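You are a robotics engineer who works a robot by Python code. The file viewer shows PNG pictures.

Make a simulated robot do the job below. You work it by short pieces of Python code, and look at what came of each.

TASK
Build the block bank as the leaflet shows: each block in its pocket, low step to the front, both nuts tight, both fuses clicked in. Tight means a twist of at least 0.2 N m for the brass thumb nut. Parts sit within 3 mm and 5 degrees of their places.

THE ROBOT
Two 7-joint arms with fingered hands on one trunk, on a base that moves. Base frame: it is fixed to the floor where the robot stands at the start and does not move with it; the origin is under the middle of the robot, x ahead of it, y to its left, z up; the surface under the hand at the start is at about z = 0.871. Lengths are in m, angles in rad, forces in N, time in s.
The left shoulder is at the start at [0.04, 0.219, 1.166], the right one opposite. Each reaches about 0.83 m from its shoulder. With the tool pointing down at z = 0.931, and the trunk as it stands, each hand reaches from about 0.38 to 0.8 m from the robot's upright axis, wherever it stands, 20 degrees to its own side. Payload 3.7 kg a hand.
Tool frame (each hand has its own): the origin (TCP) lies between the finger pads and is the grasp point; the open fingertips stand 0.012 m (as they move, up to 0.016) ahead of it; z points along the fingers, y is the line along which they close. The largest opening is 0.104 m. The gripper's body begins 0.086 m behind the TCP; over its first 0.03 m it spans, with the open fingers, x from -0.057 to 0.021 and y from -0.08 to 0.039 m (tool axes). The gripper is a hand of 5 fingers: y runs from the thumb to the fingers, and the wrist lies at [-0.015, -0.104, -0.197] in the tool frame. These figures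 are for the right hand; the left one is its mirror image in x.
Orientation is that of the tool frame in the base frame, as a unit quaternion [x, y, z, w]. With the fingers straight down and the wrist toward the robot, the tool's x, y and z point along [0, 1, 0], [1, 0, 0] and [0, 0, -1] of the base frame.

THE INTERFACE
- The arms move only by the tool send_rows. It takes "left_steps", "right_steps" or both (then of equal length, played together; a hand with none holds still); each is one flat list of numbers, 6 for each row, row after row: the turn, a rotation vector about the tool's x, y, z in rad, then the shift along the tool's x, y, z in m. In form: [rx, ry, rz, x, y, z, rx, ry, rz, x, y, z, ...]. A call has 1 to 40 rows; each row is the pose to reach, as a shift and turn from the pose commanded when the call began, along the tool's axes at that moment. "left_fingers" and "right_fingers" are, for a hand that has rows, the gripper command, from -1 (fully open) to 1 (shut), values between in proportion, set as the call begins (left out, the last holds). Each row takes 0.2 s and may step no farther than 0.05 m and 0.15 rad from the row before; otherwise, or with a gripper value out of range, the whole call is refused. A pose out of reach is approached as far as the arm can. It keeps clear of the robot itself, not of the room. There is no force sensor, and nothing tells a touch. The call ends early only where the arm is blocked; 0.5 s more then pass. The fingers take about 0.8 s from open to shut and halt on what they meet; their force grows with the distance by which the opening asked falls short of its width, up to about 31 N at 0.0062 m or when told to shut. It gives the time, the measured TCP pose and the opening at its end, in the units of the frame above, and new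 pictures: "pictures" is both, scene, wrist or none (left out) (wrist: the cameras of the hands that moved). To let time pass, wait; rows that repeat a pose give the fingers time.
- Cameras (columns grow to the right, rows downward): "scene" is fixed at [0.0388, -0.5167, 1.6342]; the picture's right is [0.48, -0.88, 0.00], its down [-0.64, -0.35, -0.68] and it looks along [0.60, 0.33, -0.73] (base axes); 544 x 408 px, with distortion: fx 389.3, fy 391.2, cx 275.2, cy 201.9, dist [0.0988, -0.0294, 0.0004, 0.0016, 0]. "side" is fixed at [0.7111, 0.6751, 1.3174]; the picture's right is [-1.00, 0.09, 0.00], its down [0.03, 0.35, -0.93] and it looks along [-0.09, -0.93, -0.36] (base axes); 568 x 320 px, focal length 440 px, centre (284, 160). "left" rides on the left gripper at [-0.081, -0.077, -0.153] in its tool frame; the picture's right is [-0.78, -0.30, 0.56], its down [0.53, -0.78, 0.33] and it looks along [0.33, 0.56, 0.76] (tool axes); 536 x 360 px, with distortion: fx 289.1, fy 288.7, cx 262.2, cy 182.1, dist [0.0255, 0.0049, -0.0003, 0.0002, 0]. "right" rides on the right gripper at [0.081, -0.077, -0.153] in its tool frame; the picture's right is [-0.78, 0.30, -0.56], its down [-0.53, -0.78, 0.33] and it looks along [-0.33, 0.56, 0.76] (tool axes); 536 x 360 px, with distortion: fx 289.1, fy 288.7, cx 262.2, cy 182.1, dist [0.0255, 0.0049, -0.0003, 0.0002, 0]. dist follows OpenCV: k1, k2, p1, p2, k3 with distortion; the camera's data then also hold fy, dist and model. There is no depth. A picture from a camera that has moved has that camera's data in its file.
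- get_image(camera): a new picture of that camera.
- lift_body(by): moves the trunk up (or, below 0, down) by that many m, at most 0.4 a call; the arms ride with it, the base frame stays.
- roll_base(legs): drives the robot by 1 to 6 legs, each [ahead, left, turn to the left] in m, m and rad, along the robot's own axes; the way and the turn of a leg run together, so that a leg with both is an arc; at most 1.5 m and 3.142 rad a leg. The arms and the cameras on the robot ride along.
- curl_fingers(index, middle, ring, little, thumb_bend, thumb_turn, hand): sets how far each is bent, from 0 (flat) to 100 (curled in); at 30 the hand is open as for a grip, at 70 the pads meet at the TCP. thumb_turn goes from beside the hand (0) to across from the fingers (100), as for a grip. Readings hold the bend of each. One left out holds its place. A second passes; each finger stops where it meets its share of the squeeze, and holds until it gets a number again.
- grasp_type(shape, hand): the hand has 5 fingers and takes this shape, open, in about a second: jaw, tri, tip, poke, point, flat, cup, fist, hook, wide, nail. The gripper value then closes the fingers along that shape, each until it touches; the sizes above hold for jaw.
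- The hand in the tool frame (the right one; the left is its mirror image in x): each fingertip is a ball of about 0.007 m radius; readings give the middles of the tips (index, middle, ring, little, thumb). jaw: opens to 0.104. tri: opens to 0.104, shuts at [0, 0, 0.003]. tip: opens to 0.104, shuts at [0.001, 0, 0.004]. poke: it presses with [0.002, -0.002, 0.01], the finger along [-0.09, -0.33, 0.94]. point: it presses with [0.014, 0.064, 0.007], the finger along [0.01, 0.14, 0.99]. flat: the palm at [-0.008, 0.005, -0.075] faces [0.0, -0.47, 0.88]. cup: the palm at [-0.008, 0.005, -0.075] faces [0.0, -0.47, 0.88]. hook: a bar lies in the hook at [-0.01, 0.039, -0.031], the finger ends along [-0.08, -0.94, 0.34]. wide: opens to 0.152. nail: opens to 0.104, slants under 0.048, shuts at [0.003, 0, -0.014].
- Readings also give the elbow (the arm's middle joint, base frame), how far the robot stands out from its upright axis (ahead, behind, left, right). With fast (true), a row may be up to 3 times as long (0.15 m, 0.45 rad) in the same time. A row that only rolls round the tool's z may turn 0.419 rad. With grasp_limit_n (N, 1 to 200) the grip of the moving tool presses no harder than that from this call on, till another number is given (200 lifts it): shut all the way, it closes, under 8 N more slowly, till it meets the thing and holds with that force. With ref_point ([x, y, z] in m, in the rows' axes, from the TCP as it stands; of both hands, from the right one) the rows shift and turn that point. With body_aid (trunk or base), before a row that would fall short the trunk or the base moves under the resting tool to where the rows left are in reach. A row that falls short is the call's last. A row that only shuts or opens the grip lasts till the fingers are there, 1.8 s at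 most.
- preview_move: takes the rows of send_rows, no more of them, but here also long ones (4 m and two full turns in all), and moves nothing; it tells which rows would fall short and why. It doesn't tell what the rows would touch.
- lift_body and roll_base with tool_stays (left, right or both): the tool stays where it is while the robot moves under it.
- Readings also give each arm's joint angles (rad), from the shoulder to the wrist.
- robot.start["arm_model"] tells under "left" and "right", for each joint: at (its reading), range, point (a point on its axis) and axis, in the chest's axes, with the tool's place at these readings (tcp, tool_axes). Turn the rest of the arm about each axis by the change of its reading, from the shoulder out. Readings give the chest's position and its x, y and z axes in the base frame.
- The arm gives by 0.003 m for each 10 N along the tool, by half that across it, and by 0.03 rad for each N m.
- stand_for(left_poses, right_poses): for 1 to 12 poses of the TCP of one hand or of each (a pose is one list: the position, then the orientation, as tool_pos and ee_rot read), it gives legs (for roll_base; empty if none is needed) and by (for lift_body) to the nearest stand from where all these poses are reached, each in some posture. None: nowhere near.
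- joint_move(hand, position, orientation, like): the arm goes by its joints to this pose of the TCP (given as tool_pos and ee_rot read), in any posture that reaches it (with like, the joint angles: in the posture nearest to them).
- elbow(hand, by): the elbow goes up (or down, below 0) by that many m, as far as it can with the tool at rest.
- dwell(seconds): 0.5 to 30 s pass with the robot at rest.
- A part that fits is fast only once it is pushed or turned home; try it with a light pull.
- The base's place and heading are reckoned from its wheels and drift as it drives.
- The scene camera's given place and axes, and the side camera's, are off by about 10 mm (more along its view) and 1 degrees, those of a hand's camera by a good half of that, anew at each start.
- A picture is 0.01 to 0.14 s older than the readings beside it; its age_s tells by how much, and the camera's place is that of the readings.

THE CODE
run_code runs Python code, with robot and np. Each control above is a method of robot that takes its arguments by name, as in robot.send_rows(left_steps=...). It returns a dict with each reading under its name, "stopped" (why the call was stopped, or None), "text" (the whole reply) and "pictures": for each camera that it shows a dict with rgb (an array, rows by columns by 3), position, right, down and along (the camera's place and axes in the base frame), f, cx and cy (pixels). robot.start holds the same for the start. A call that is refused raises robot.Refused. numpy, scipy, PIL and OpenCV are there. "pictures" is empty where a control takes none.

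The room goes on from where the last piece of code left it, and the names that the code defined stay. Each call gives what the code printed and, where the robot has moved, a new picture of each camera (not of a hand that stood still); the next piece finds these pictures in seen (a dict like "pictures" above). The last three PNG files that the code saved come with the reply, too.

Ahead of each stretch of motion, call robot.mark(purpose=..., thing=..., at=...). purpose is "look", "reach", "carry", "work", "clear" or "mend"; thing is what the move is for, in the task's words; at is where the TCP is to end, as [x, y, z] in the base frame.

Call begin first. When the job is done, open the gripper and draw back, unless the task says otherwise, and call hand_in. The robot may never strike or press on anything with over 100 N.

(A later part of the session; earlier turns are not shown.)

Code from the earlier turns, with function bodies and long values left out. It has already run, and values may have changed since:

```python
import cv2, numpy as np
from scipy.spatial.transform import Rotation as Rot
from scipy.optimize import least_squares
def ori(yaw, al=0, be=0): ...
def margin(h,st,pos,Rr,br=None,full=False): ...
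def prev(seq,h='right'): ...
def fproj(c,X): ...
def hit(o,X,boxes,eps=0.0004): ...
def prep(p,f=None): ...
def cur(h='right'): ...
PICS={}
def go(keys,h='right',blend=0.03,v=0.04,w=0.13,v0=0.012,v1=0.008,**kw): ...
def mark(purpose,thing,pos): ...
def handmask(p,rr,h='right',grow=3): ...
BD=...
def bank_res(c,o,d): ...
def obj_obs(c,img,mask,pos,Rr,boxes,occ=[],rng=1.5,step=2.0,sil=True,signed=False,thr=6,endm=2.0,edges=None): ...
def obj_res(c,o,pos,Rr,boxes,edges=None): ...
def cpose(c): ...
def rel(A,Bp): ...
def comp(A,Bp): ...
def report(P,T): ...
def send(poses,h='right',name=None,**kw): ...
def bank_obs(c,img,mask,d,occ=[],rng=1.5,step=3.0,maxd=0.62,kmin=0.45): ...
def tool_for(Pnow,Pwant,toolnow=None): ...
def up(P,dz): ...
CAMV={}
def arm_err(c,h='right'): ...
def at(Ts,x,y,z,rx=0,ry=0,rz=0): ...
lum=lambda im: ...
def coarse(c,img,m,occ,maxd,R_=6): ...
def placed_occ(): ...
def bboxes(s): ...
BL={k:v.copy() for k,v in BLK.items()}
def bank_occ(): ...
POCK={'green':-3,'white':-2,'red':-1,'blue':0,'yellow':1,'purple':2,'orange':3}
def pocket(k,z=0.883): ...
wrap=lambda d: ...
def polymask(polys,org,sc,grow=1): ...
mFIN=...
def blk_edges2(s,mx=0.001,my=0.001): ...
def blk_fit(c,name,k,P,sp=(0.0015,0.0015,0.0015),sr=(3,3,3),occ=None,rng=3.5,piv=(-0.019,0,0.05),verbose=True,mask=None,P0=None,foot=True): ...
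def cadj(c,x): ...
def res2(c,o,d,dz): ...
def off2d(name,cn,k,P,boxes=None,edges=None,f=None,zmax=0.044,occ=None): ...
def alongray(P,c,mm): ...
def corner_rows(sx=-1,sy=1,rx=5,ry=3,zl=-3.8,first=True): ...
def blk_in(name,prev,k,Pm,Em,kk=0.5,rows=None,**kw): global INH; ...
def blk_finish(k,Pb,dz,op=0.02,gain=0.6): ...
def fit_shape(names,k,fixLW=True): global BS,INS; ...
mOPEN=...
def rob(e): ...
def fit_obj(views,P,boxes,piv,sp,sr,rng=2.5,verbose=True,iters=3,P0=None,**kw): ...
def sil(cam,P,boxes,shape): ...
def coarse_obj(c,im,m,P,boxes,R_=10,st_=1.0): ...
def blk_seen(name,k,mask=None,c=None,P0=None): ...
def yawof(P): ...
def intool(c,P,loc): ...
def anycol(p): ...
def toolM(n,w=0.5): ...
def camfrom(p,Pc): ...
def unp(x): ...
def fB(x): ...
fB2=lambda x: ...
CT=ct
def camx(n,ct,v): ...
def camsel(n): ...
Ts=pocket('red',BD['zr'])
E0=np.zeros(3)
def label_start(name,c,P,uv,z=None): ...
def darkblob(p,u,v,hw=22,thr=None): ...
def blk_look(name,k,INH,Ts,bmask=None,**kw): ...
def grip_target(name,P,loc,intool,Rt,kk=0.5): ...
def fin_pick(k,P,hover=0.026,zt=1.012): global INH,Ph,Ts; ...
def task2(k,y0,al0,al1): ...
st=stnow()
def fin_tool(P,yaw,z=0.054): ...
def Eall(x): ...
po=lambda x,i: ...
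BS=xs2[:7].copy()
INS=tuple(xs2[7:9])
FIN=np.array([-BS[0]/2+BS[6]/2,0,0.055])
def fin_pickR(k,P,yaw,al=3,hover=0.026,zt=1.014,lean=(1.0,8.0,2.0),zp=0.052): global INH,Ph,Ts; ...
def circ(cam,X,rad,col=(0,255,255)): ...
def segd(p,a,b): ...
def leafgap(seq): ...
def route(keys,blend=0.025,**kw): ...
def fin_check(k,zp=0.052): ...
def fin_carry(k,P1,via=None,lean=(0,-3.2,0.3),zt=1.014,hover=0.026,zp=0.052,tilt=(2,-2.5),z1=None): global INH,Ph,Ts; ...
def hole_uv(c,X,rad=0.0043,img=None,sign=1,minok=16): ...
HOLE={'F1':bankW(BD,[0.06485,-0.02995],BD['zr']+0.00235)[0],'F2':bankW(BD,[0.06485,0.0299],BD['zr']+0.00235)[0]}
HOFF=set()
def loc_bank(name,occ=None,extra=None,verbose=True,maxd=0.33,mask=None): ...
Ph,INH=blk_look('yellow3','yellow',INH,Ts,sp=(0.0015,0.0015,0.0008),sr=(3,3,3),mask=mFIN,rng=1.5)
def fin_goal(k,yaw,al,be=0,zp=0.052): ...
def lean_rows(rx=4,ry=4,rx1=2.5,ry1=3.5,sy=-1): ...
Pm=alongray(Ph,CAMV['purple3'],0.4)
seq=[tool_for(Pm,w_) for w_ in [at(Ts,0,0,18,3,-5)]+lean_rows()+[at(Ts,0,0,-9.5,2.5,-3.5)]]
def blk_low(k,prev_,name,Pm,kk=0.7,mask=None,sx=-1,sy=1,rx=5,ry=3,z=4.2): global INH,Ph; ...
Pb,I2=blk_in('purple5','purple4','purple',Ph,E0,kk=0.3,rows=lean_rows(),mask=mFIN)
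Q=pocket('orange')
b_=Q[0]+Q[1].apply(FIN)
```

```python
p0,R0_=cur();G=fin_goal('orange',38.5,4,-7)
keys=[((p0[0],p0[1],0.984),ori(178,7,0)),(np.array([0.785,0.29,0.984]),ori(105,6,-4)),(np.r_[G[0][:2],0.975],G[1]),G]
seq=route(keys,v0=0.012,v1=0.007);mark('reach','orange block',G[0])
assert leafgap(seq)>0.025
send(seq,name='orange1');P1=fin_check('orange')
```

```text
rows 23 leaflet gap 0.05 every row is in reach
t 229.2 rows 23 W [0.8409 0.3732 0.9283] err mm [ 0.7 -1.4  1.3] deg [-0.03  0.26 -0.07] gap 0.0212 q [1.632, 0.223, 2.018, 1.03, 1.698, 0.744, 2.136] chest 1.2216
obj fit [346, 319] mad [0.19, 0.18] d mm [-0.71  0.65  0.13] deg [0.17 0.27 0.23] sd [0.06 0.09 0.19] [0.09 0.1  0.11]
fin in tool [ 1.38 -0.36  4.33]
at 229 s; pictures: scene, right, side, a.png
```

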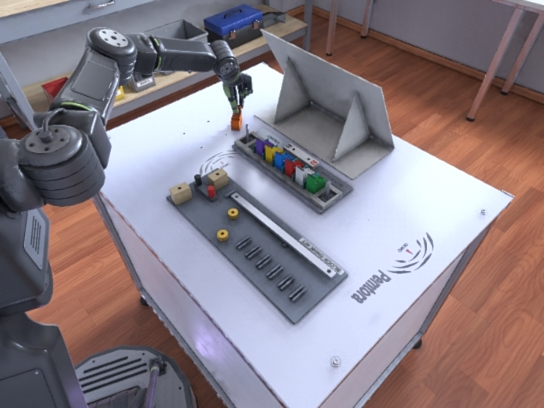

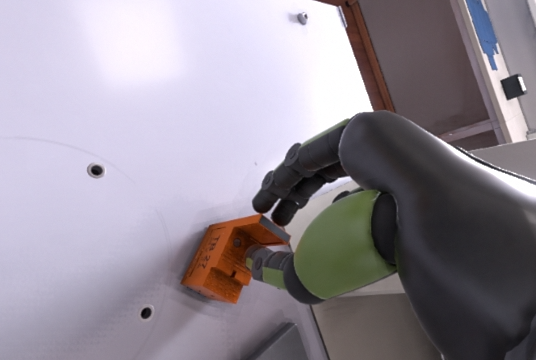

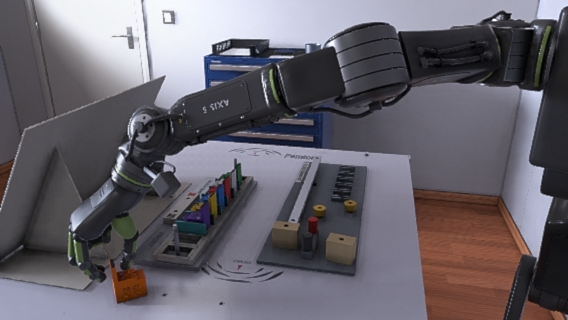

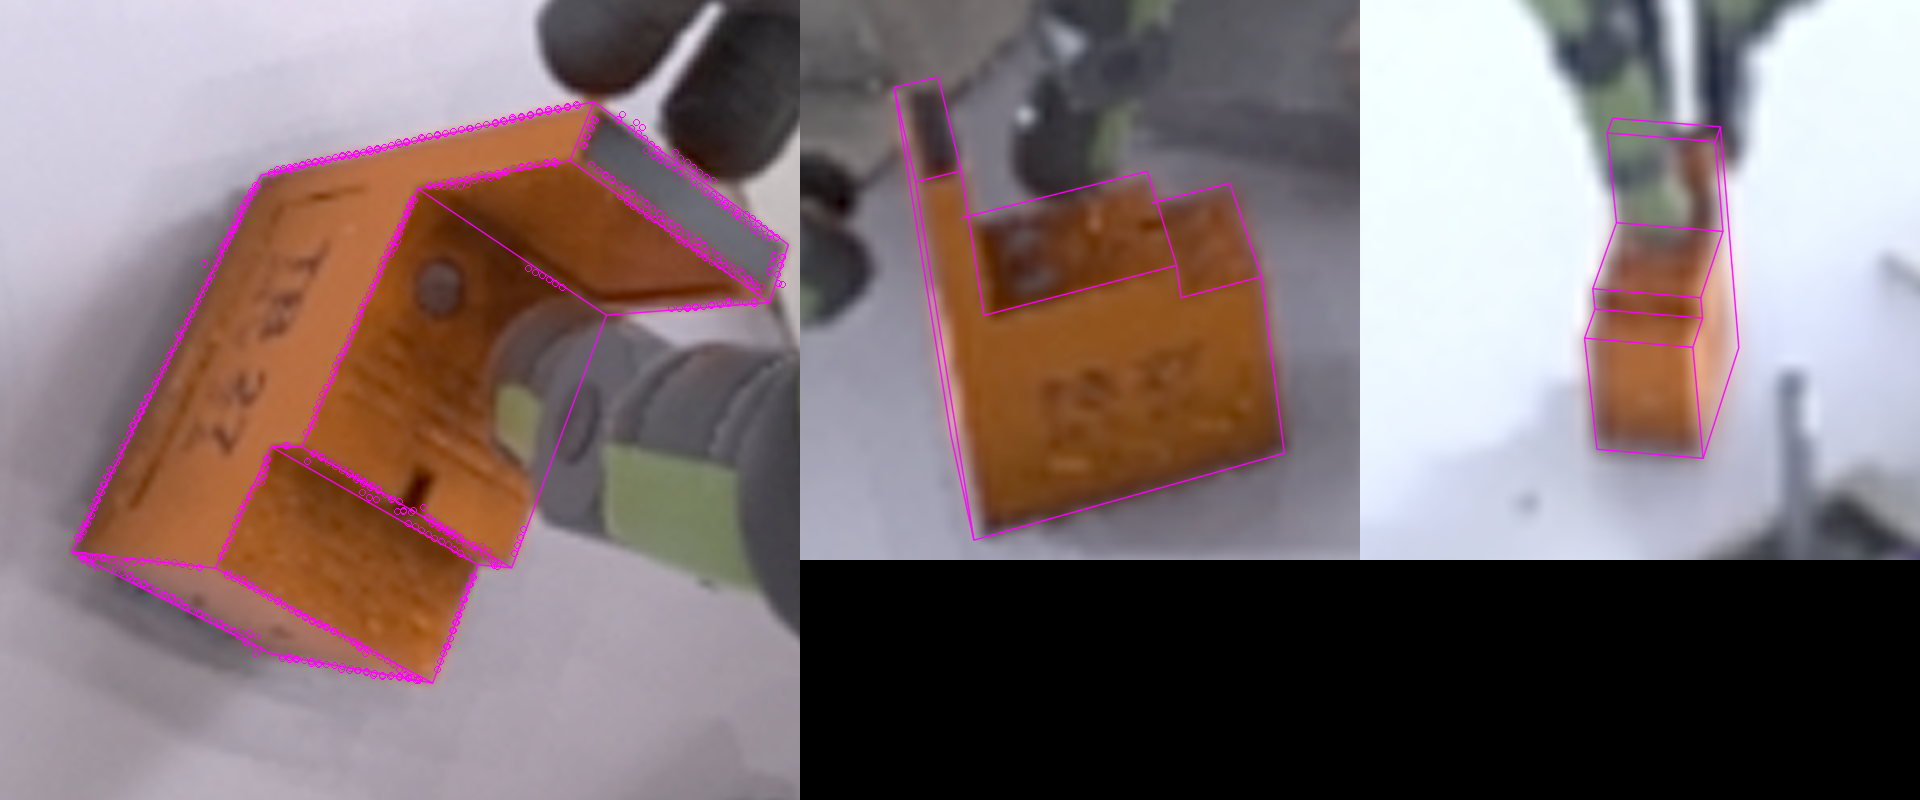

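```python
fin_carry('orange',P1,via=[(np.array([0.785,0.29,1.016]),ori(110,6,-8))],z1=1.0,lean=(0,-3.3,-0.5),tilt=(3,-5))
```

```text
tool at place [ 6.2 -9.7  0.4]
rows 24 leaflet gap 0.059 every row is in reach
t 230.9 rows 1 W [0.8407 0.373  0.9288] err mm [ 0.6 -1.6  1.8] deg [-0.03  0.25 -0.23] gap 0.0029 q [1.634, 0.223, 2.018, 1.031, 1.698, 0.744, 2.138] chest 1.2216
[[0.0091, 0.0068, 0.0045], [-0.0076, 0.0061, 0.0042], [-0.0244, -0.0068, -0.061], [-0.0359, -0.0074, -0.0662], [-0.0008, -0.0105, 0.0033]]
t 236.3 rows 24 W [0.7613 0.2228 0.9753] err mm [-0.8 -0.9 -0.2] deg [-0.07  0.25 -0.32] gap 0.0015 q [1.742, 0.599, 2.046, 0.782, 1.129, 1.848, -0.176] chest 1.2212
bank fit 78 holes [] mad 0.29 corr mm/mrad [ 0.21  0.59 -1.46  0.62 -0.13 -2.29] sd [0.18 0.69 0.62]
obj fit [252, 303] mad [0.2, 0.19] d mm [ 0.49 -0.9  -0.67] deg [-0.26  0.24 -0.69] sd [0.09 0.11 0.22] [0.11 0.12 0.13]
offset from target mm [ 0.03 -1.29 24.57] deg [ 2.76 -4.64 -0.99]
arm err [-0.21  0.16 -1.58] [[0.0092, 0.0061, 0.0035], [-0.0076, 0.0061, 0.0042]] [-0.0008, -0.0105, 0.0033]
bank fit 77 holes [] mad 0.29 corr mm/mrad [ 0.2   0.58 -1.45  0.62 -0.13 -2.24] sd [0.18 0.69 0.62]
obj fit [253, 307] mad [0.2, 0.2] d mm [-0.03  0.05 -0.12] deg [-0.01 -0.02  0.02] sd [0.09 0.11 0.22] [0.1  0.12 0.13]
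offset from target mm [ 0.01 -1.25 24.47] deg [ 2.75 -4.65 -0.97]
arm err [-0.21  0.15 -1.57] [[0.0092, 0.0061, 0.0035], [-0.0076, 0.0061, 0.0042]] [-0.0008, -0.0105, 0.0033]
fin in tool [ 2.31 -1.74  4.43]
at 236 s; pictures: scene, right, side, a.png
```

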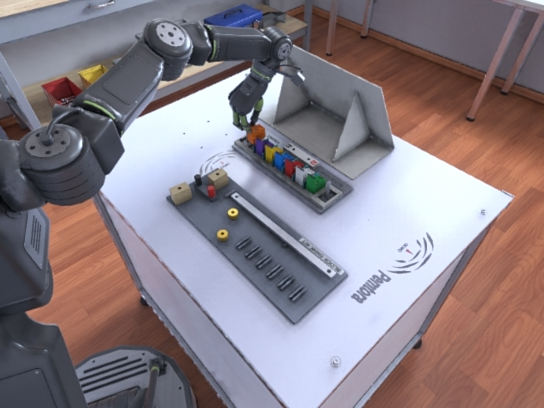

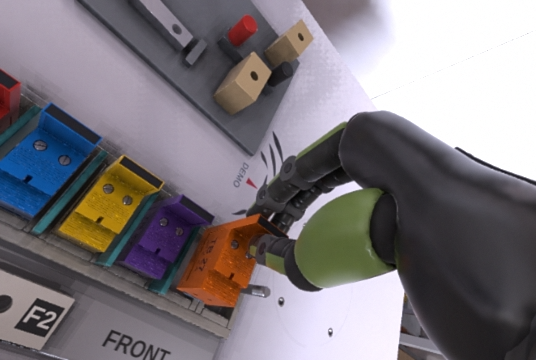

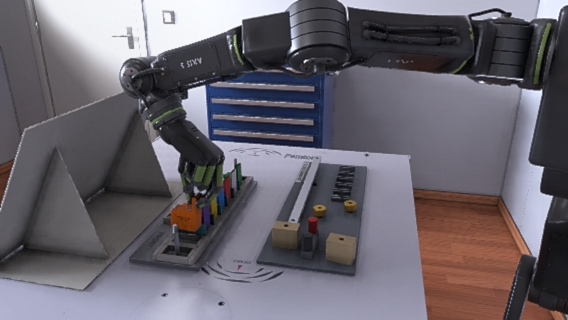

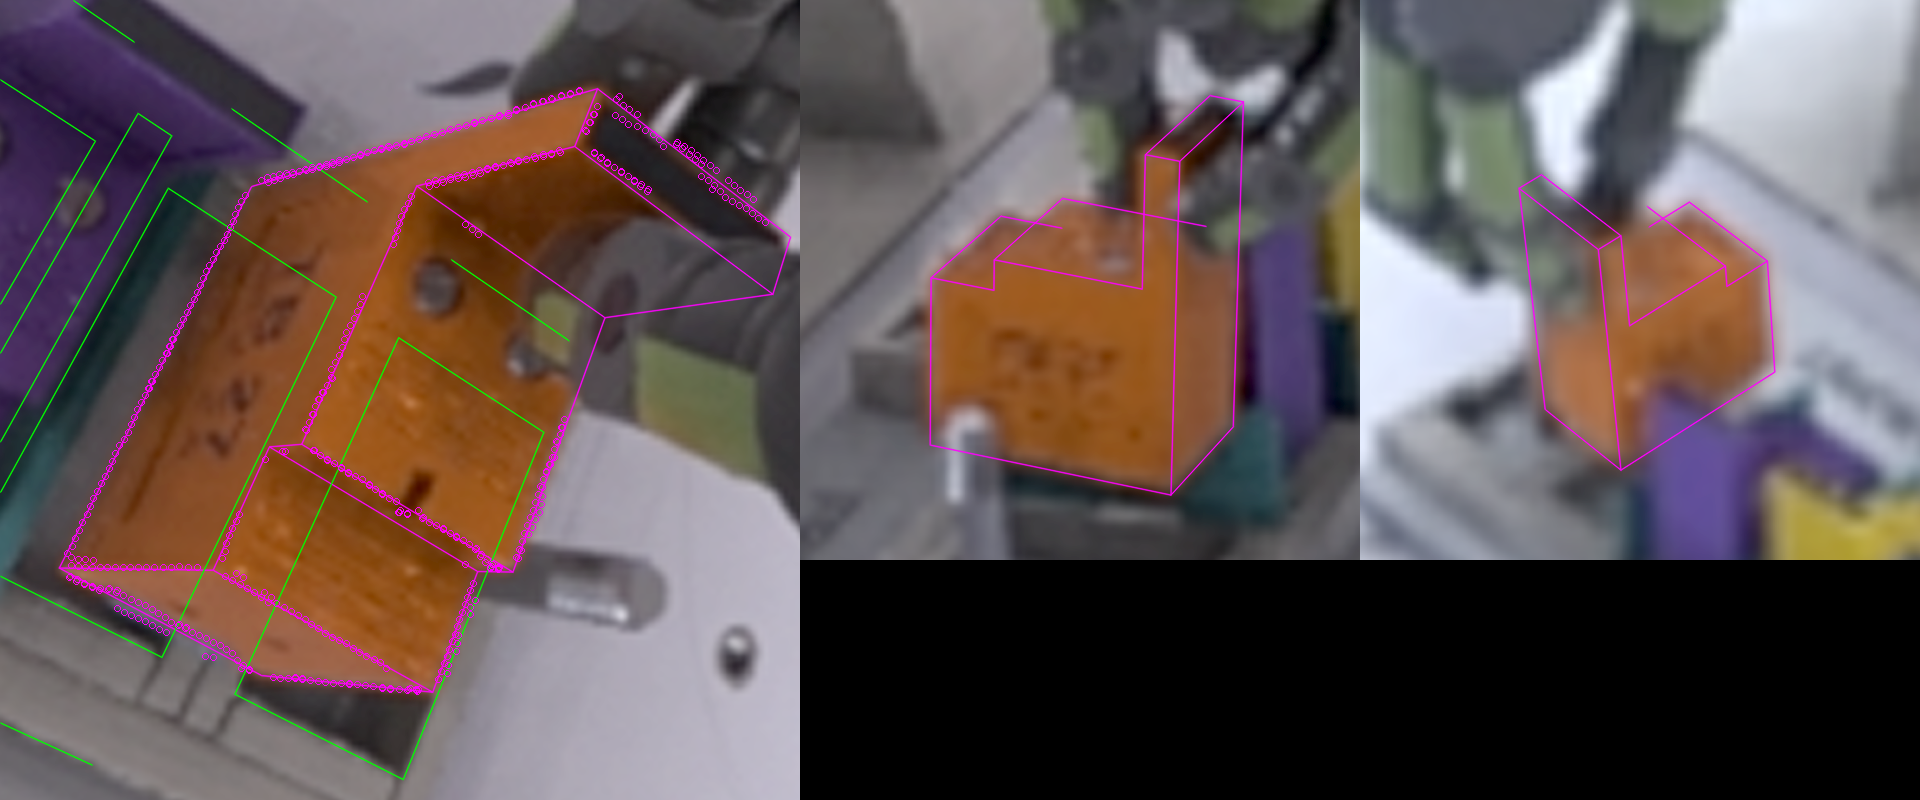

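```python
def seated_occ(but=None):
    return bank_occ()[:9]+[(*LM.get(k,pocket(k)),*b_) for k in POCK if k!=but and BL[k][0]>5 for b_ in bboxes(BS)]
LM={}
CAMV['purpler']=loc_bank('purpler',mask=mOPEN);CAMV['yellowr']=loc_bank('yellowr',mask=mOPEN);CAMV['greenr']=loc_bank('greenr',mask=mOPEN)
def fit_seated(k,names):
    E=blk_edges2(BS,*INS);E=E[E[:,:,2].max(1)>0];V=[]
    for n in names:
        m=mOPEN if n.endswith('r') else mFIN|cv2.dilate(sil(CAMV[n],comp(cpose(CAMV[n]),INHS[n]),bboxes(BS),(360,536)),np.ones((7,7),np.uint8)) if n in INHS else mOPEN
        V.append((CAMV[n],prep(PICS[n]['right'],lum),m,seated_occ(k)))
    P,O=fit_obj(V,pocket(k,0.8833),bboxes(BS),[0,0,0],[0.001,0.001,0.001],[0.3,0.3,1.5],rng=2.0,signed=False,sil=False,thr=7,step=1.5,endm=1.5,edges=E,iters=4);print(k,end=' ');report(P,pocket(k,BD['zr']));LM[k]=P
INHS={'purple3':rel(cpose(CAMV['purple5']),Pb)};INHS['purple4']=INHS['purple5']=INHS['purple3']
fit_seated('purple',['purpler']);fit_seated('yellow',['purple3','purple5','purpler','yellowr']);fit_seated('blue',['purple3','purple5','purpler','yellowr']);fit_seated('red',['purple3','purpler','yellowr','greenr']);fit_seated('white',['yellowr','greenr','green0']);fit_seated('green',['greenr'])
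def loc_bank(name,occ=None,extra=None,verbose=True,maxd=0.33,mask=None):
    p=PICS[name]['right'];hm=(handmask(p,PICS[name]['r']) if mask is None else mask);m=hm|anycol(p);occ=placed_occ() if occ is None else occ
    if extra is not None:m=m|extra;hm=hm|extra
    img=prep(p,lum);T0=toolM(name);cx_=lambda v:camfrom(p,comp((T0[0]+v[:3],Rot.from_rotvec(v[3:])*T0[1]),CT))
    x=np.zeros(6);x[:3]=coarse(cx_(x),lum(p['rgb'])[...,None],m,occ,maxd)
    H=[];E=blk_edges2(BS,*INS);E=E[E[:,:,2].max(1)>0];bx_=bboxes(BS)
    for h_,X in HOLE.items():
        o=hole_uv(cx_(x),X,img=img) if h_ not in HOFF else None
        if o is not None and not hm[min(int(o[0][1]),359),int(o[0][0])] and not hit(cx_(x)['position'],X[None],occ)[0]:H.append((X,o[0]))
    vis=[k for k in LM if (LM[k][0]-cx_(x)['position'])@cx_(x)['along']>0.08 and np.linalg.norm(LM[k][0]-cx_(x)['position'])<maxd]
    for it in range(4):
        o=bank_obs(cx_(x),img,m,BD,occ,rng=2.0 if it==0 else 1.3,maxd=maxd,step=2.5)
        OL=[(k,obj_obs(cx_(x),img,hm,*LM[k],bx_,seated_occ(k)+XOCC,rng=2.0 if it==0 else 1.2,step=3,sil=False,thr=8,endm=2,edges=E)) for k in vis]
        def f(x):
            c=cx_(x);return np.concatenate([rob(bank_res(c,o,BD)/0.25)*0.35,x[:3]/0.0012,x[3:]/0.002]+[(fproj(c,X[None])[0]-q)/0.15 for X,q in H]+[rob(obj_res(c,ob,*LM[k],None,E)/0.25)*0.25 for k,ob in OL])
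        s=least_squares(f,x,x_scale=0.001);x=s.x
    c=cx_(x)
    if verbose:print('bank fit',len(o['ids']),'holes',[np.round(fproj(c,X[None])[0]-q,2).tolist() for X,q in H],'mad %.2f'%np.median(np.abs(bank_res(c,o,BD))),'blocks',[(len(ob['ids']),round(float(np.median(np.abs(obj_res(c,ob,*LM[k],None,E)))),2)) for k,ob in OL if len(ob['ids'])],'corr',np.round(x*1000,2),'sd',np.round(np.sqrt(np.diag(np.linalg.inv(s.jac.T@s.jac)))[:3]*1000,2))
    return c
XOCC=[]
Ph,INH=blk_look('orange3','orange',INH,Ts,sp=(0.0015,0.0015,0.0008),sr=(3,3,3),mask=mFIN,rng=1.5)
```

```text
bank fit 159 holes [[0.01, -0.16]] mad 0.21 corr mm/mrad [ 0.84  1.06 -0.31  1.95 -0.08  0.56] sd [0.11 0.13 0.24]
bank fit 164 holes [[0.04, -0.08]] mad 0.29 corr mm/mrad [ 0.52  0.7   0.65 -0.33  0.14 -2.16] sd [0.1  0.11 0.22]
bank fit 158 holes [] mad 0.12 corr mm/mrad [ 0.75  0.29 -0.79  0.09 -0.    0.63] sd [0.11 0.13 0.34]
obj fit [155] mad [0.14] d mm [-0.71  0.63 -0.73] deg [ 0.09 -0.09  0.11] sd [0.15 0.25 0.38] [0.24 0.22 0.24]
purple offset from target mm [ -0.71   0.63 -12.22] deg [ 0.09 -0.09  0.11]
obj fit [213, 251, 266, 205] mad [0.37, 0.17, 0.24, 0.23] d mm [-0.16  0.24  0.01] deg [-0.    0.34  0.6 ] sd [0.08 0.1  0.15] [0.14 0.13 0.09]
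yellow offset from target mm [ -0.16   0.24 -11.47] deg [-0.    0.34  0.6 ]
obj fit [214, 223, 236, 208] mad [0.34, 0.22, 0.18, 0.2] d mm [-1.19  0.25  0.36] deg [-0.11  0.68 -0.04] sd [0.1  0.1  0.12] [0.14 0.13 0.1 ]
blue offset from target mm [ -1.19   0.25 -11.13] deg [-0.11  0.68 -0.04]
obj fit [257, 267, 225, 67] mad [0.25, 0.17, 0.23, 0.75] d mm [-0.54  0.1   0.09] deg [-0.22  0.4  -0.83] sd [0.08 0.09 0.09] [0.12 0.11 0.09]
red offset from target mm [ -0.54   0.1  -11.4 ] deg [-0.22  0.4  -0.83]
obj fit [329, 95, 129] mad [0.24, 0.59, 0.35] d mm [-0.87  0.23 -0.06] deg [-0.17 -0.08 -0.82] sd [0.09 0.1  0.07] [0.14 0.12 0.1 ]
white offset from target mm [ -0.87   0.23 -11.55] deg [-0.17 -0.08 -0.82]
obj fit [151] mad [0.14] d mm [-0.17  0.46 -0.71] deg [-0.12 -0.06  0.27] sd [0.17 0.21 0.32] [0.23 0.22 0.24]
green offset from target mm [ -0.17   0.46 -12.2 ] deg [-0.12 -0.06  0.27]
bank fit 81 holes [] mad 0.33 blocks [(58, 0.13), (124, 0.29), (104, 0.23), (17, 0.25)] corr [ 0.33  0.32 -0.85 -0.08  0.59 -2.38] sd [0.14 0.11 0.29]
obj fit [253, 304] mad [0.2, 0.19] d mm [ 0.01 -0.01  0.05] deg [-0.   -0.01 -0.01] sd [0.09 0.11 0.22] [0.11 0.12 0.13]
offset from target mm [ 0.12 -1.57 25.1 ] deg [ 2.71 -4.62 -0.99]
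arm err [-0.08 -0.11 -0.98] [[0.0092, 0.0061, 0.0035], [-0.0076, 0.0061, 0.0042]] [-0.0008, -0.0105, 0.0033]
at 236 s; pictures: a.png
```

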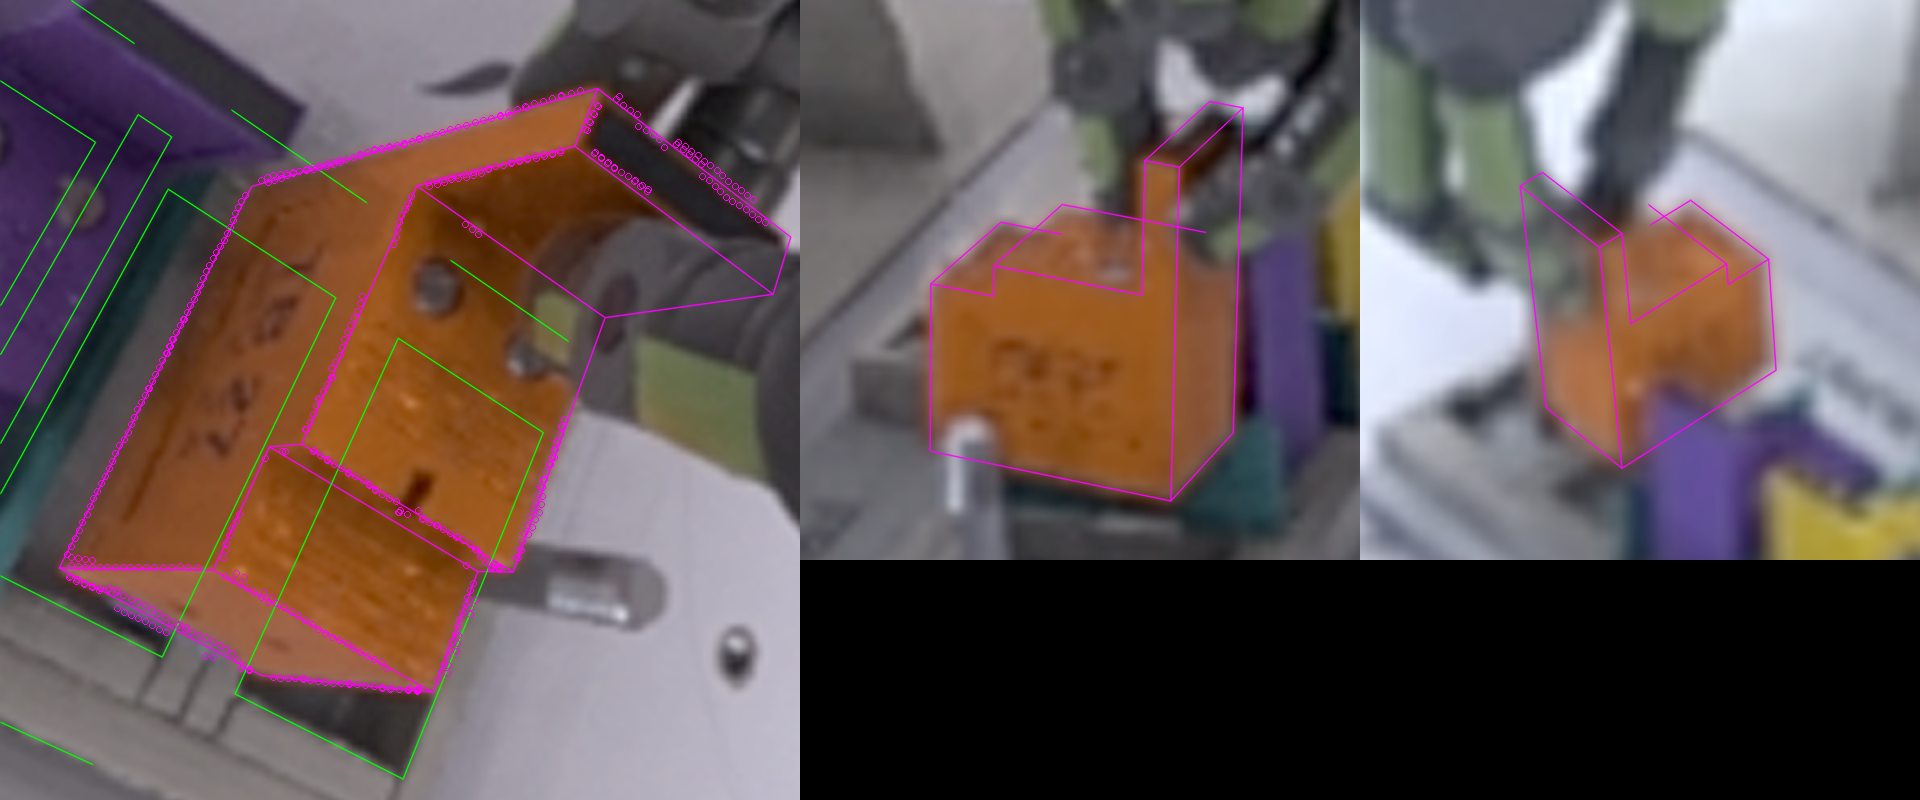

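```python
Pm=Ph
RO=lean_rows(rx=4,ry=4.5,rx1=3,ry1=4)
seq=[tool_for(Pm,w_) for w_ in [at(Ts,0,0,18,3,-5)]+RO+[at(Ts,0,0,-9.5,3,-4)]];print([round(float(margin('right',st,*s_,1)),2) for s_ in seq],prev(seq)[:22],leafgap(seq))
blk_low('orange','orange3','orange4',Pm,sy=-1,rx=4,ry=4.5,z=4.9,kk=0.5)
```

```text
[0.29, 0.3, 0.31, 0.31, 0.31, 0.3, 0.3, 0.3, 0.31] every row is in reach
 0.046
t 237.3 rows 3 W [0.7626 0.2238 0.9564] err mm [-0.3 -0.5  1.5] deg [-0.17  0.15  0.07] gap 0.0019 q [1.698, 0.613, 2.077, 0.759, 1.145, 1.826, -0.206] chest 1.2212
bank fit 86 holes [] mad 0.18 blocks [(69, 0.16), (140, 0.2), (104, 0.21), (20, 0.1)] corr [-0.31  0.74  0.68 -0.42 -0.4   1.06] sd [0.11 0.07 0.2 ]
obj fit [239, 273] mad [0.28, 0.31] d mm [-0.07 -0.01 -0.09] deg [ 0.11  0.56 -0.4 ] sd [0.07 0.09 0.15] [0.19 0.11 0.15]
offset from target mm [-0.08  1.43  6.56] deg [ 4.07 -4.02  0.02]
arm err [-0.47  0.5   1.44] [[0.0092, 0.0061, 0.0035], [-0.0076, 0.0061, 0.0042]] [0.0001, -0.0092, 0.0035]
at 237 s; pictures: scene, right, side, a.png
```

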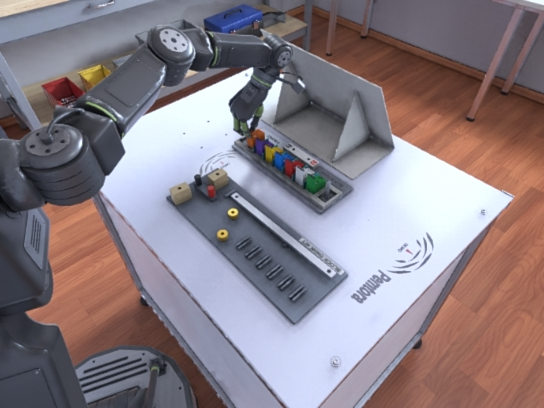

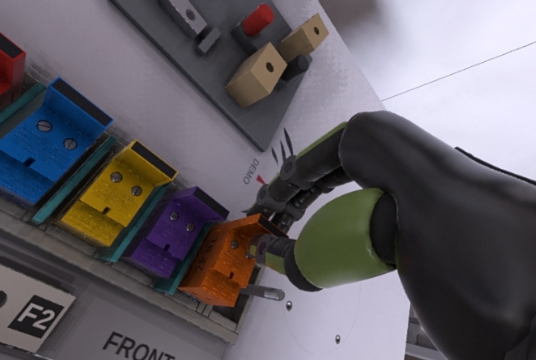

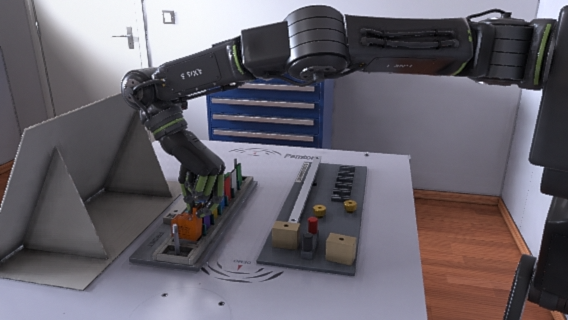

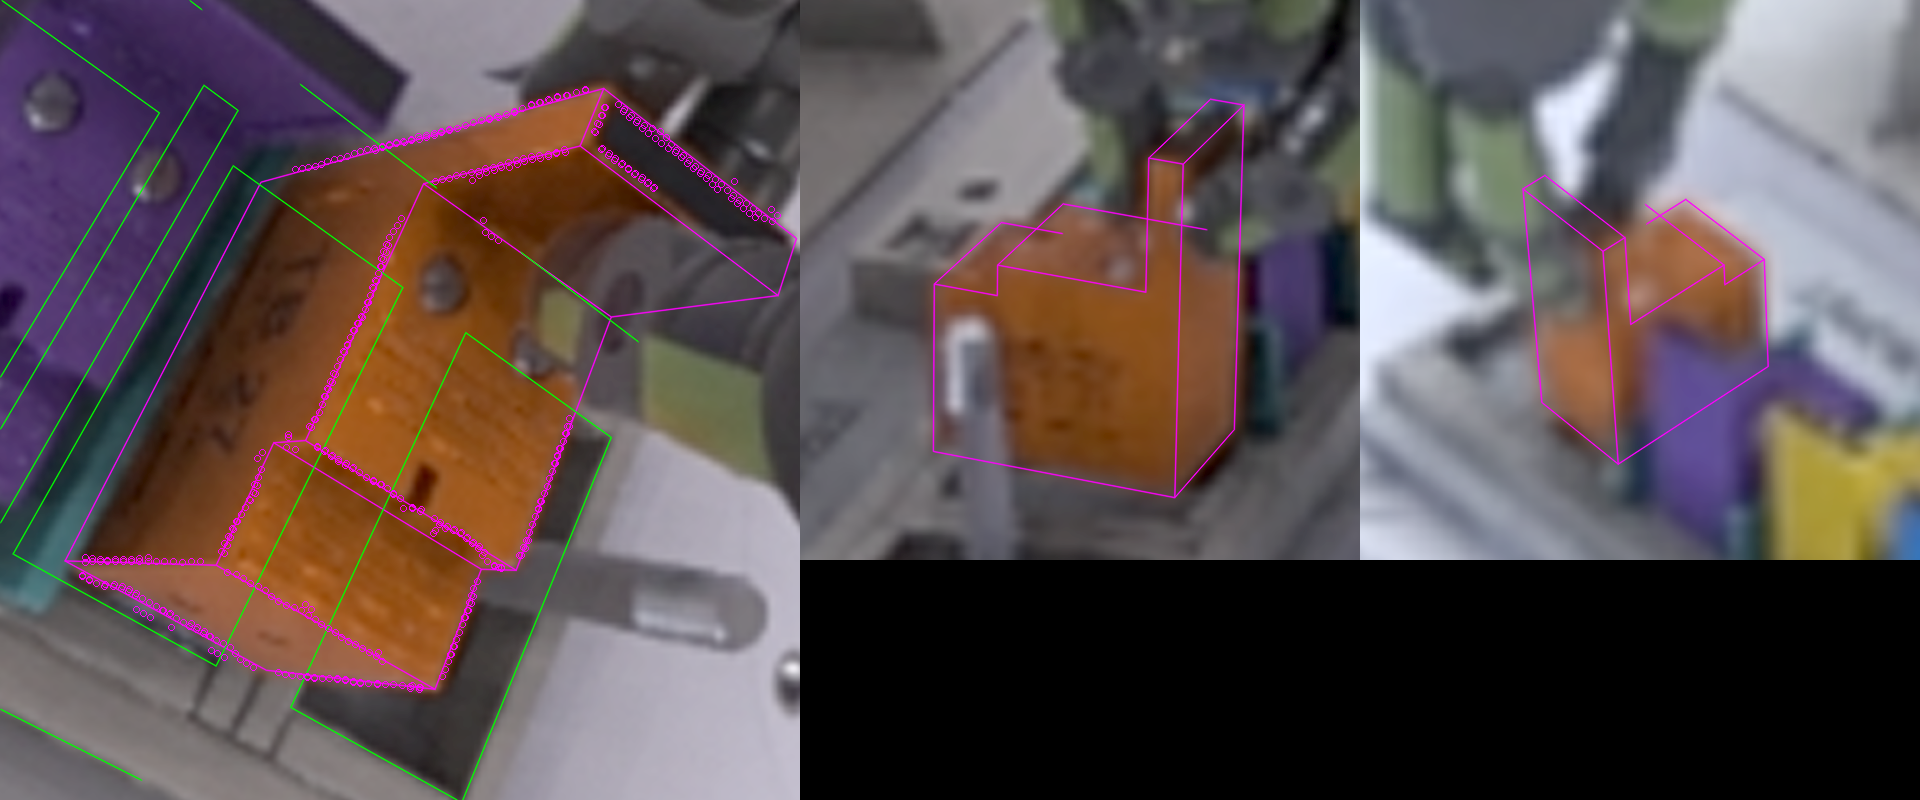

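```python
Ph,INH=blk_look('orange4','orange',INH,Ts,sp=(0.001,0.001,0.0004),sr=(2,2,2),mask=mFIN,rng=1.5)
Pb,I2=blk_in('orange5','orange4','orange',Ph,E0,kk=0.5,rows=RO,mask=mFIN)
```

```text
bank fit 87 holes [] mad 0.18 blocks [(69, 0.16), (140, 0.2), (104, 0.21), (20, 0.1)] corr [-0.31  0.74  0.68 -0.41 -0.4   1.03] sd [0.11 0.07 0.2 ]
obj fit [237, 273] mad [0.26, 0.31] d mm [-0.04  0.07 -0.14] deg [0.06 0.02 0.  ] sd [0.09 0.11 0.21] [0.19 0.12 0.15]
offset from target mm [-0.12  1.55  6.42] deg [ 4.13 -4.    0.02]
arm err [-0.46  0.5   1.44] [[0.0092, 0.0061, 0.0035], [-0.0076, 0.0061, 0.0042]] [0.0001, -0.0092, 0.0035]
t 239.0 rows 7 W [0.7613 0.2225 0.9474] err mm [-1.4 -1.3  3.2] deg [0.34 0.29 0.14] gap 0.0024 q [1.665, 0.625, 2.094, 0.728, 1.154, 1.822, -0.192] chest 1.221
bank fit 102 holes [] mad 0.21 blocks [(65, 0.15), (148, 0.19), (106, 0.17), (32, 0.13)] corr [0.96 0.44 0.86 2.57 0.22 2.69] sd [0.09 0.06 0.16]
obj fit [208, 232] mad [0.2, 0.23] d mm [-0.56  0.34 -0.22] deg [ 1.04 -2.18 -0.66] sd [0.09 0.13 0.25] [0.26 0.2  0.16]
offset from target mm [ 1.57  0.77 -2.6 ] deg [ 4.49 -6.05 -0.58]
arm err [ 0.26 -0.21  2.45] [[0.0097, 0.007, 0.004], [-0.0076, 0.0061, 0.0042]] [-0.0004, -0.0095, 0.0022]
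at 239 s; pictures: scene, right, side, a.png
```

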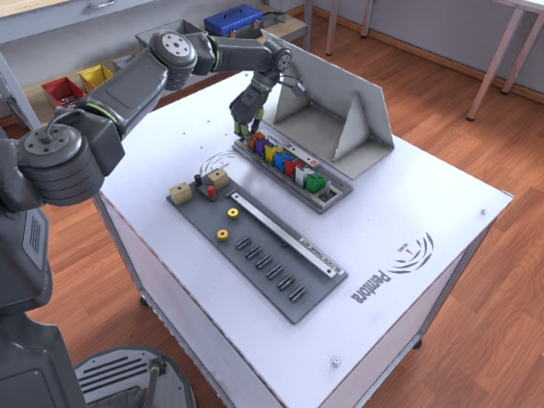

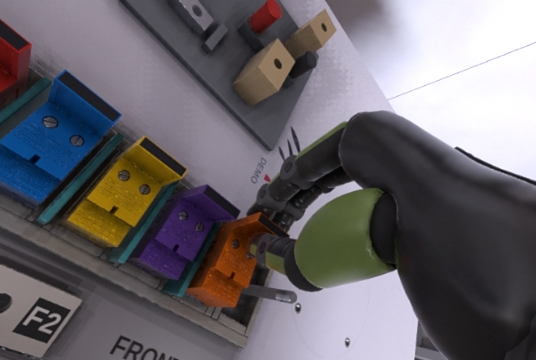

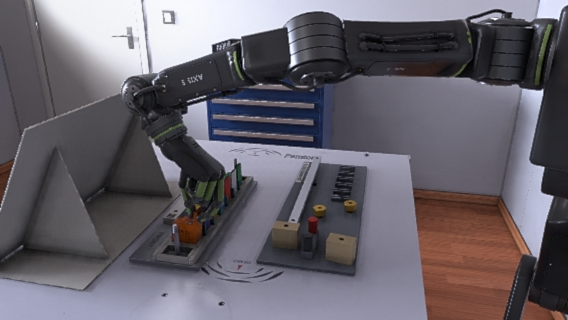

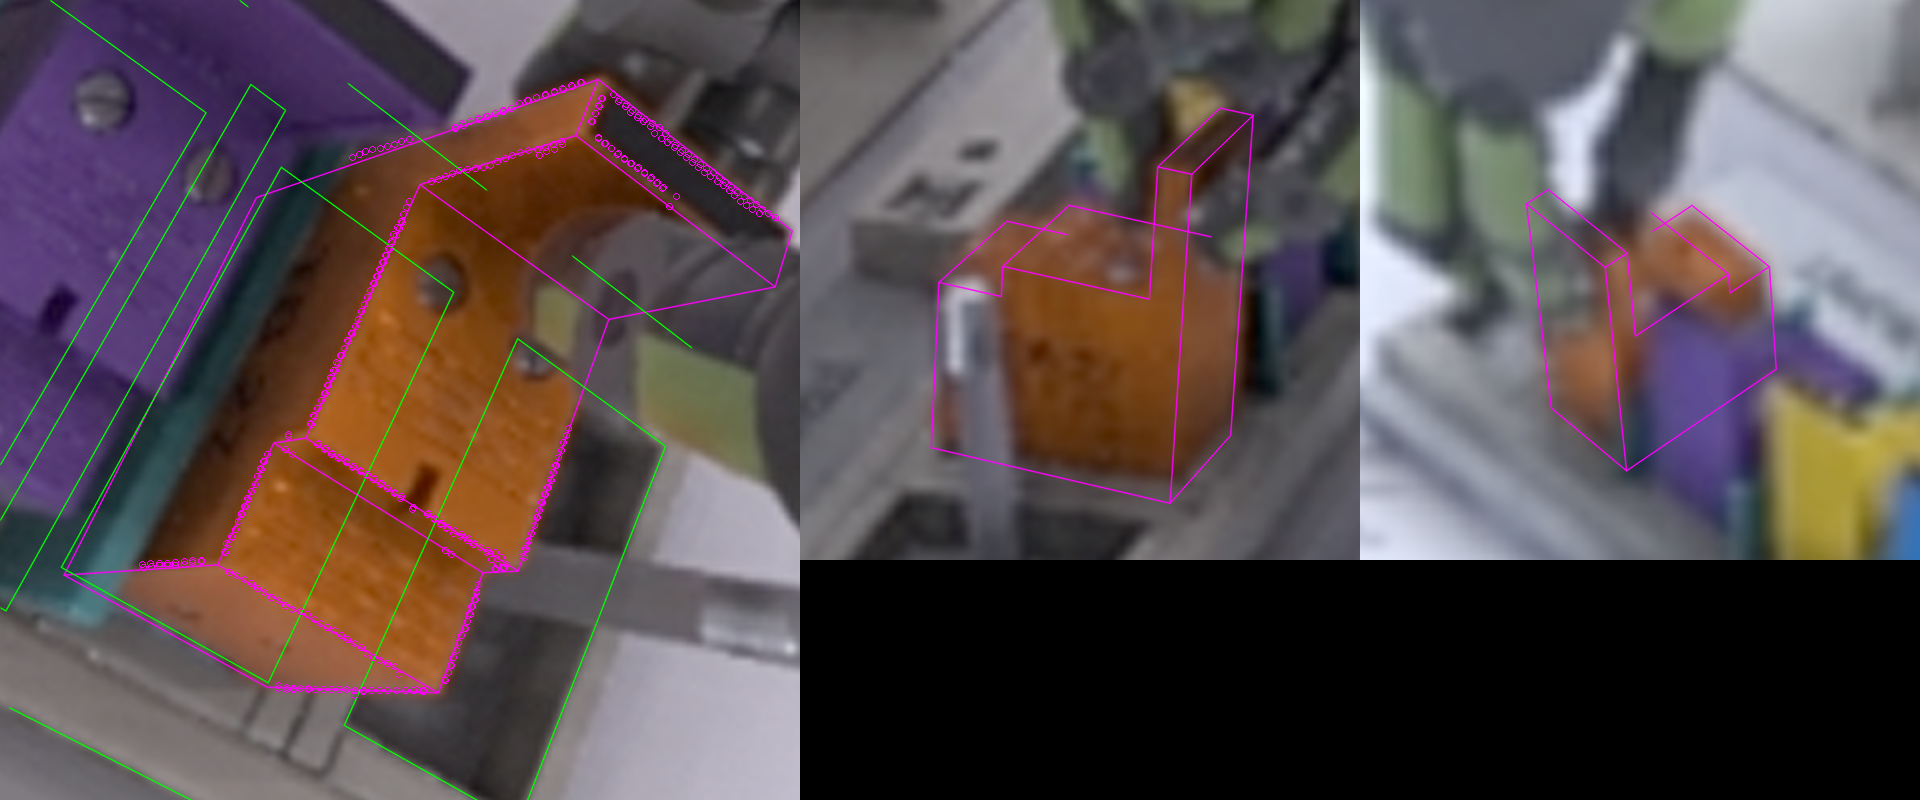

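```python
Pb2,I2=blk_in('orange6','orange5','orange',Pb,np.array([0,0,0.0008]),kk=1.0,rows=[at(Ts,0.8,0.2,-1.7,4.5,-6),at(Ts,-0.2,-0.3,-2.0,4,-5.6),at(Ts,-0.3,-0.3,-4,3.7,-5.3),at(Ts,-0.1,-0.2,-6,3.5,-5.2)],mask=mFIN)
```

```text
t 240.1 rows 4 W [0.7611 0.2238 0.946 ] err mm [-0.9  0.4  3.1] deg [ 0.1  -0.13  0.22] gap 0.0025 q [1.651, 0.623, 2.093, 0.705, 1.147, 1.833, -0.176] chest 1.221
bank fit 101 holes [] mad 0.16 blocks [(62, 0.13), (148, 0.25), (124, 0.22), (32, 0.07)] corr [ 0.11 -0.08  1.2   0.75 -1.29  0.57] sd [0.09 0.06 0.16]
obj fit [217, 227] mad [0.23, 0.21] d mm [ 0.14 -0.1   0.18] deg [ 1.08 -1.95 -0.25] sd [0.1  0.12 0.24] [0.25 0.21 0.17]
offset from target mm [ 1.56  0.33 -2.85] deg [ 4.36 -7.45 -0.31]
arm err [-0.36  0.1   2.75] [[0.0097, 0.007, 0.004], [-0.0076, 0.0061, 0.0042]] [-0.0004, -0.0095, 0.0022]
at 240 s; pictures: scene, side, a.png
```

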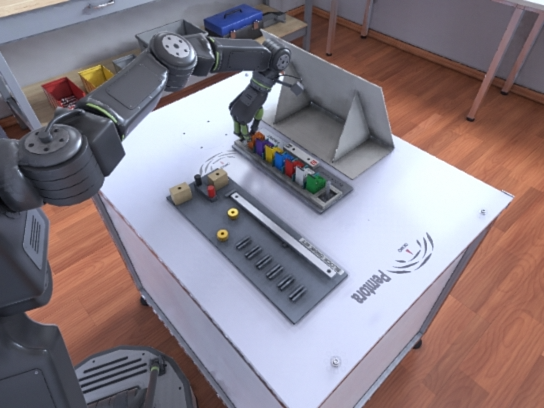

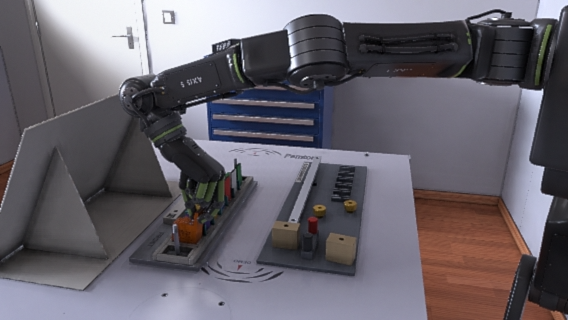

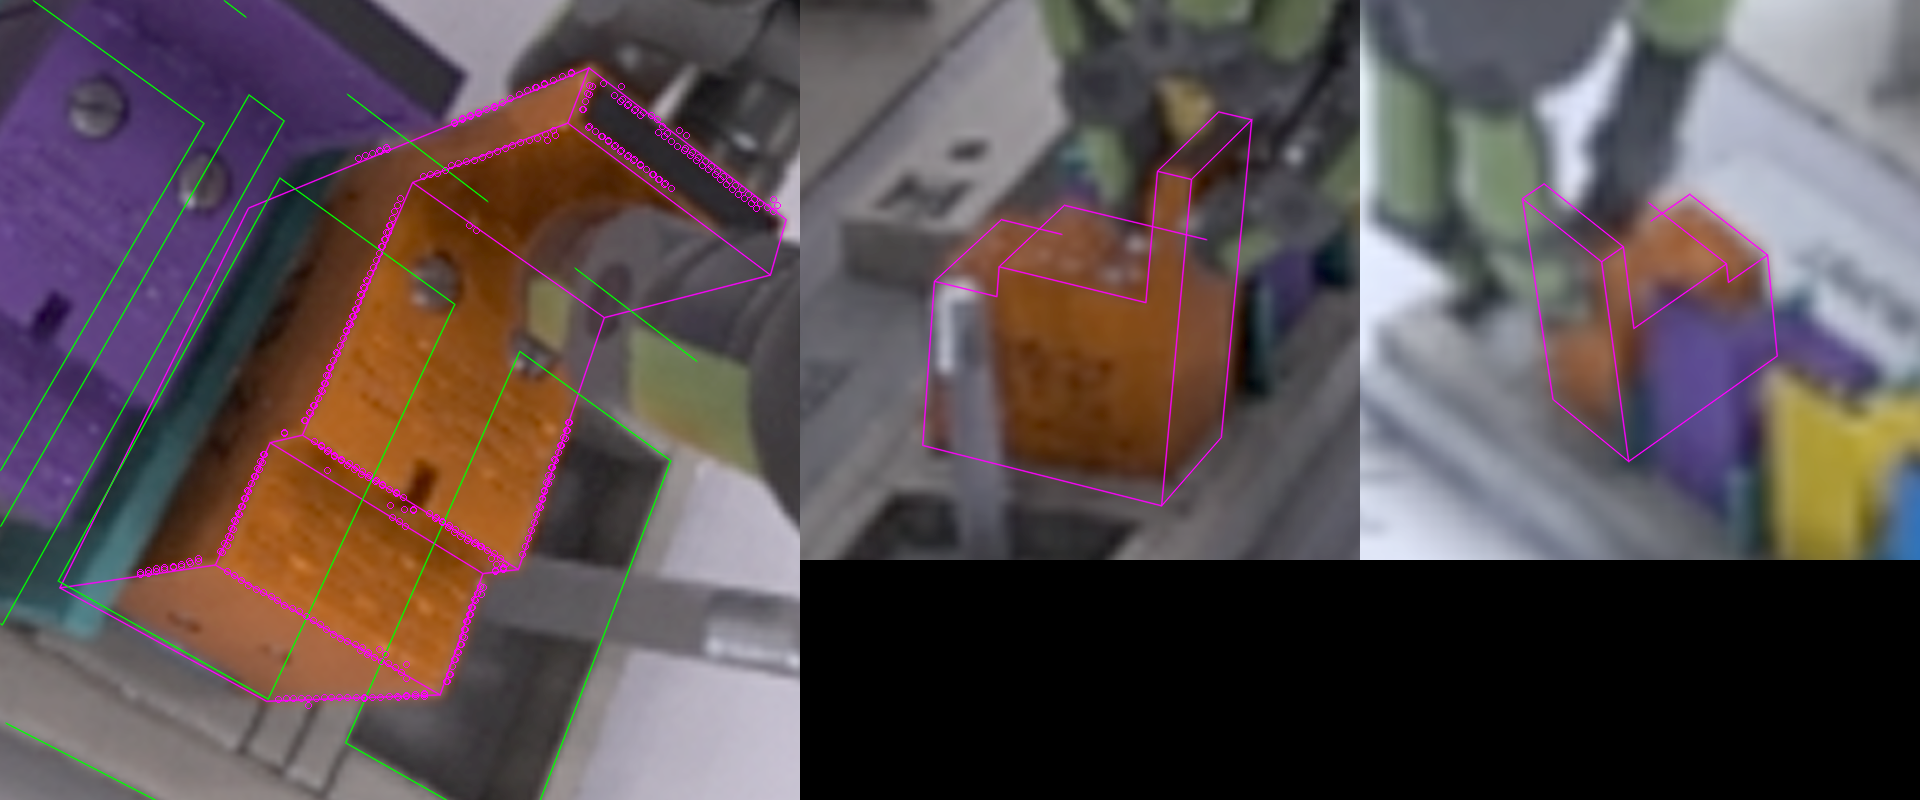

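```python
mark('mend','orange block',cur()[0]+[0,0,0.004])
Pb3,I2=blk_in('orange7','orange6','orange',Pb2,np.array([0,0,0.0008]),kk=1.0,rows=[at(Ts,1.2,0.2,0.0,4.2,-7.2),at(Ts,-0.6,-0.2,0.3,3.5,-6.5)],mask=mFIN)
Pb3,I2=blk_look('orange7','orange',I2,Ts,sp=(0.001,0.001,0.0005),sr=(3,3,2),mask=mFIN,rng=2.5,foot=False)
```

```text
t 241.1 rows 2 W [0.7615 0.223  0.9506] err mm [ 1.1 -0.6  2.1] deg [-0.19  0.05 -0.1 ] gap 0.0022 q [1.644, 0.635, 2.093, 0.66, 1.14, 1.868, -0.14] chest 1.2225
bank fit 96 holes [] mad 0.22 blocks [(38, 0.32), (92, 0.26), (95, 0.2), (19, 0.13)] corr [ 1.04 -0.99  1.38  2.73  1.17  0.84] sd [0.11 0.13 0.23]
obj fit [203, 224] mad [0.21, 0.2] d mm [ 0.21 -0.28  0.47] deg [ 0.33  0.74 -0.27] sd [0.11 0.12 0.24] [0.23 0.2  0.17]
offset from target mm [ 0.32 -1.69  2.01] deg [ 3.8  -5.53 -0.38]
arm err [ 1.59 -1.29  2.44] [[0.0097, 0.007, 0.004], [-0.0076, 0.0061, 0.0042]] [-0.0003, -0.01, 0.0027]
bank fit 96 holes [] mad 0.22 blocks [(38, 0.32), (92, 0.26), (95, 0.2), (19, 0.13)] corr [ 1.04 -0.99  1.38  2.73  1.17  0.84] sd [0.11 0.13 0.23]
obj fit [204, 223] mad [0.21, 0.2] d mm [ 0.07 -0.08  0.19] deg [0.03 0.12 0.01] sd [0.11 0.12 0.25] [0.23 0.2  0.17]
offset from target mm [ 0.28 -1.74  2.16] deg [ 3.83 -5.41 -0.37]
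arm err [ 1.59 -1.29  2.44] [[0.0097, 0.007, 0.004], [-0.0076, 0.0061, 0.0042]] [-0.0003, -0.01, 0.0027]
at 241 s; pictures: scene, right, side, a.png
```

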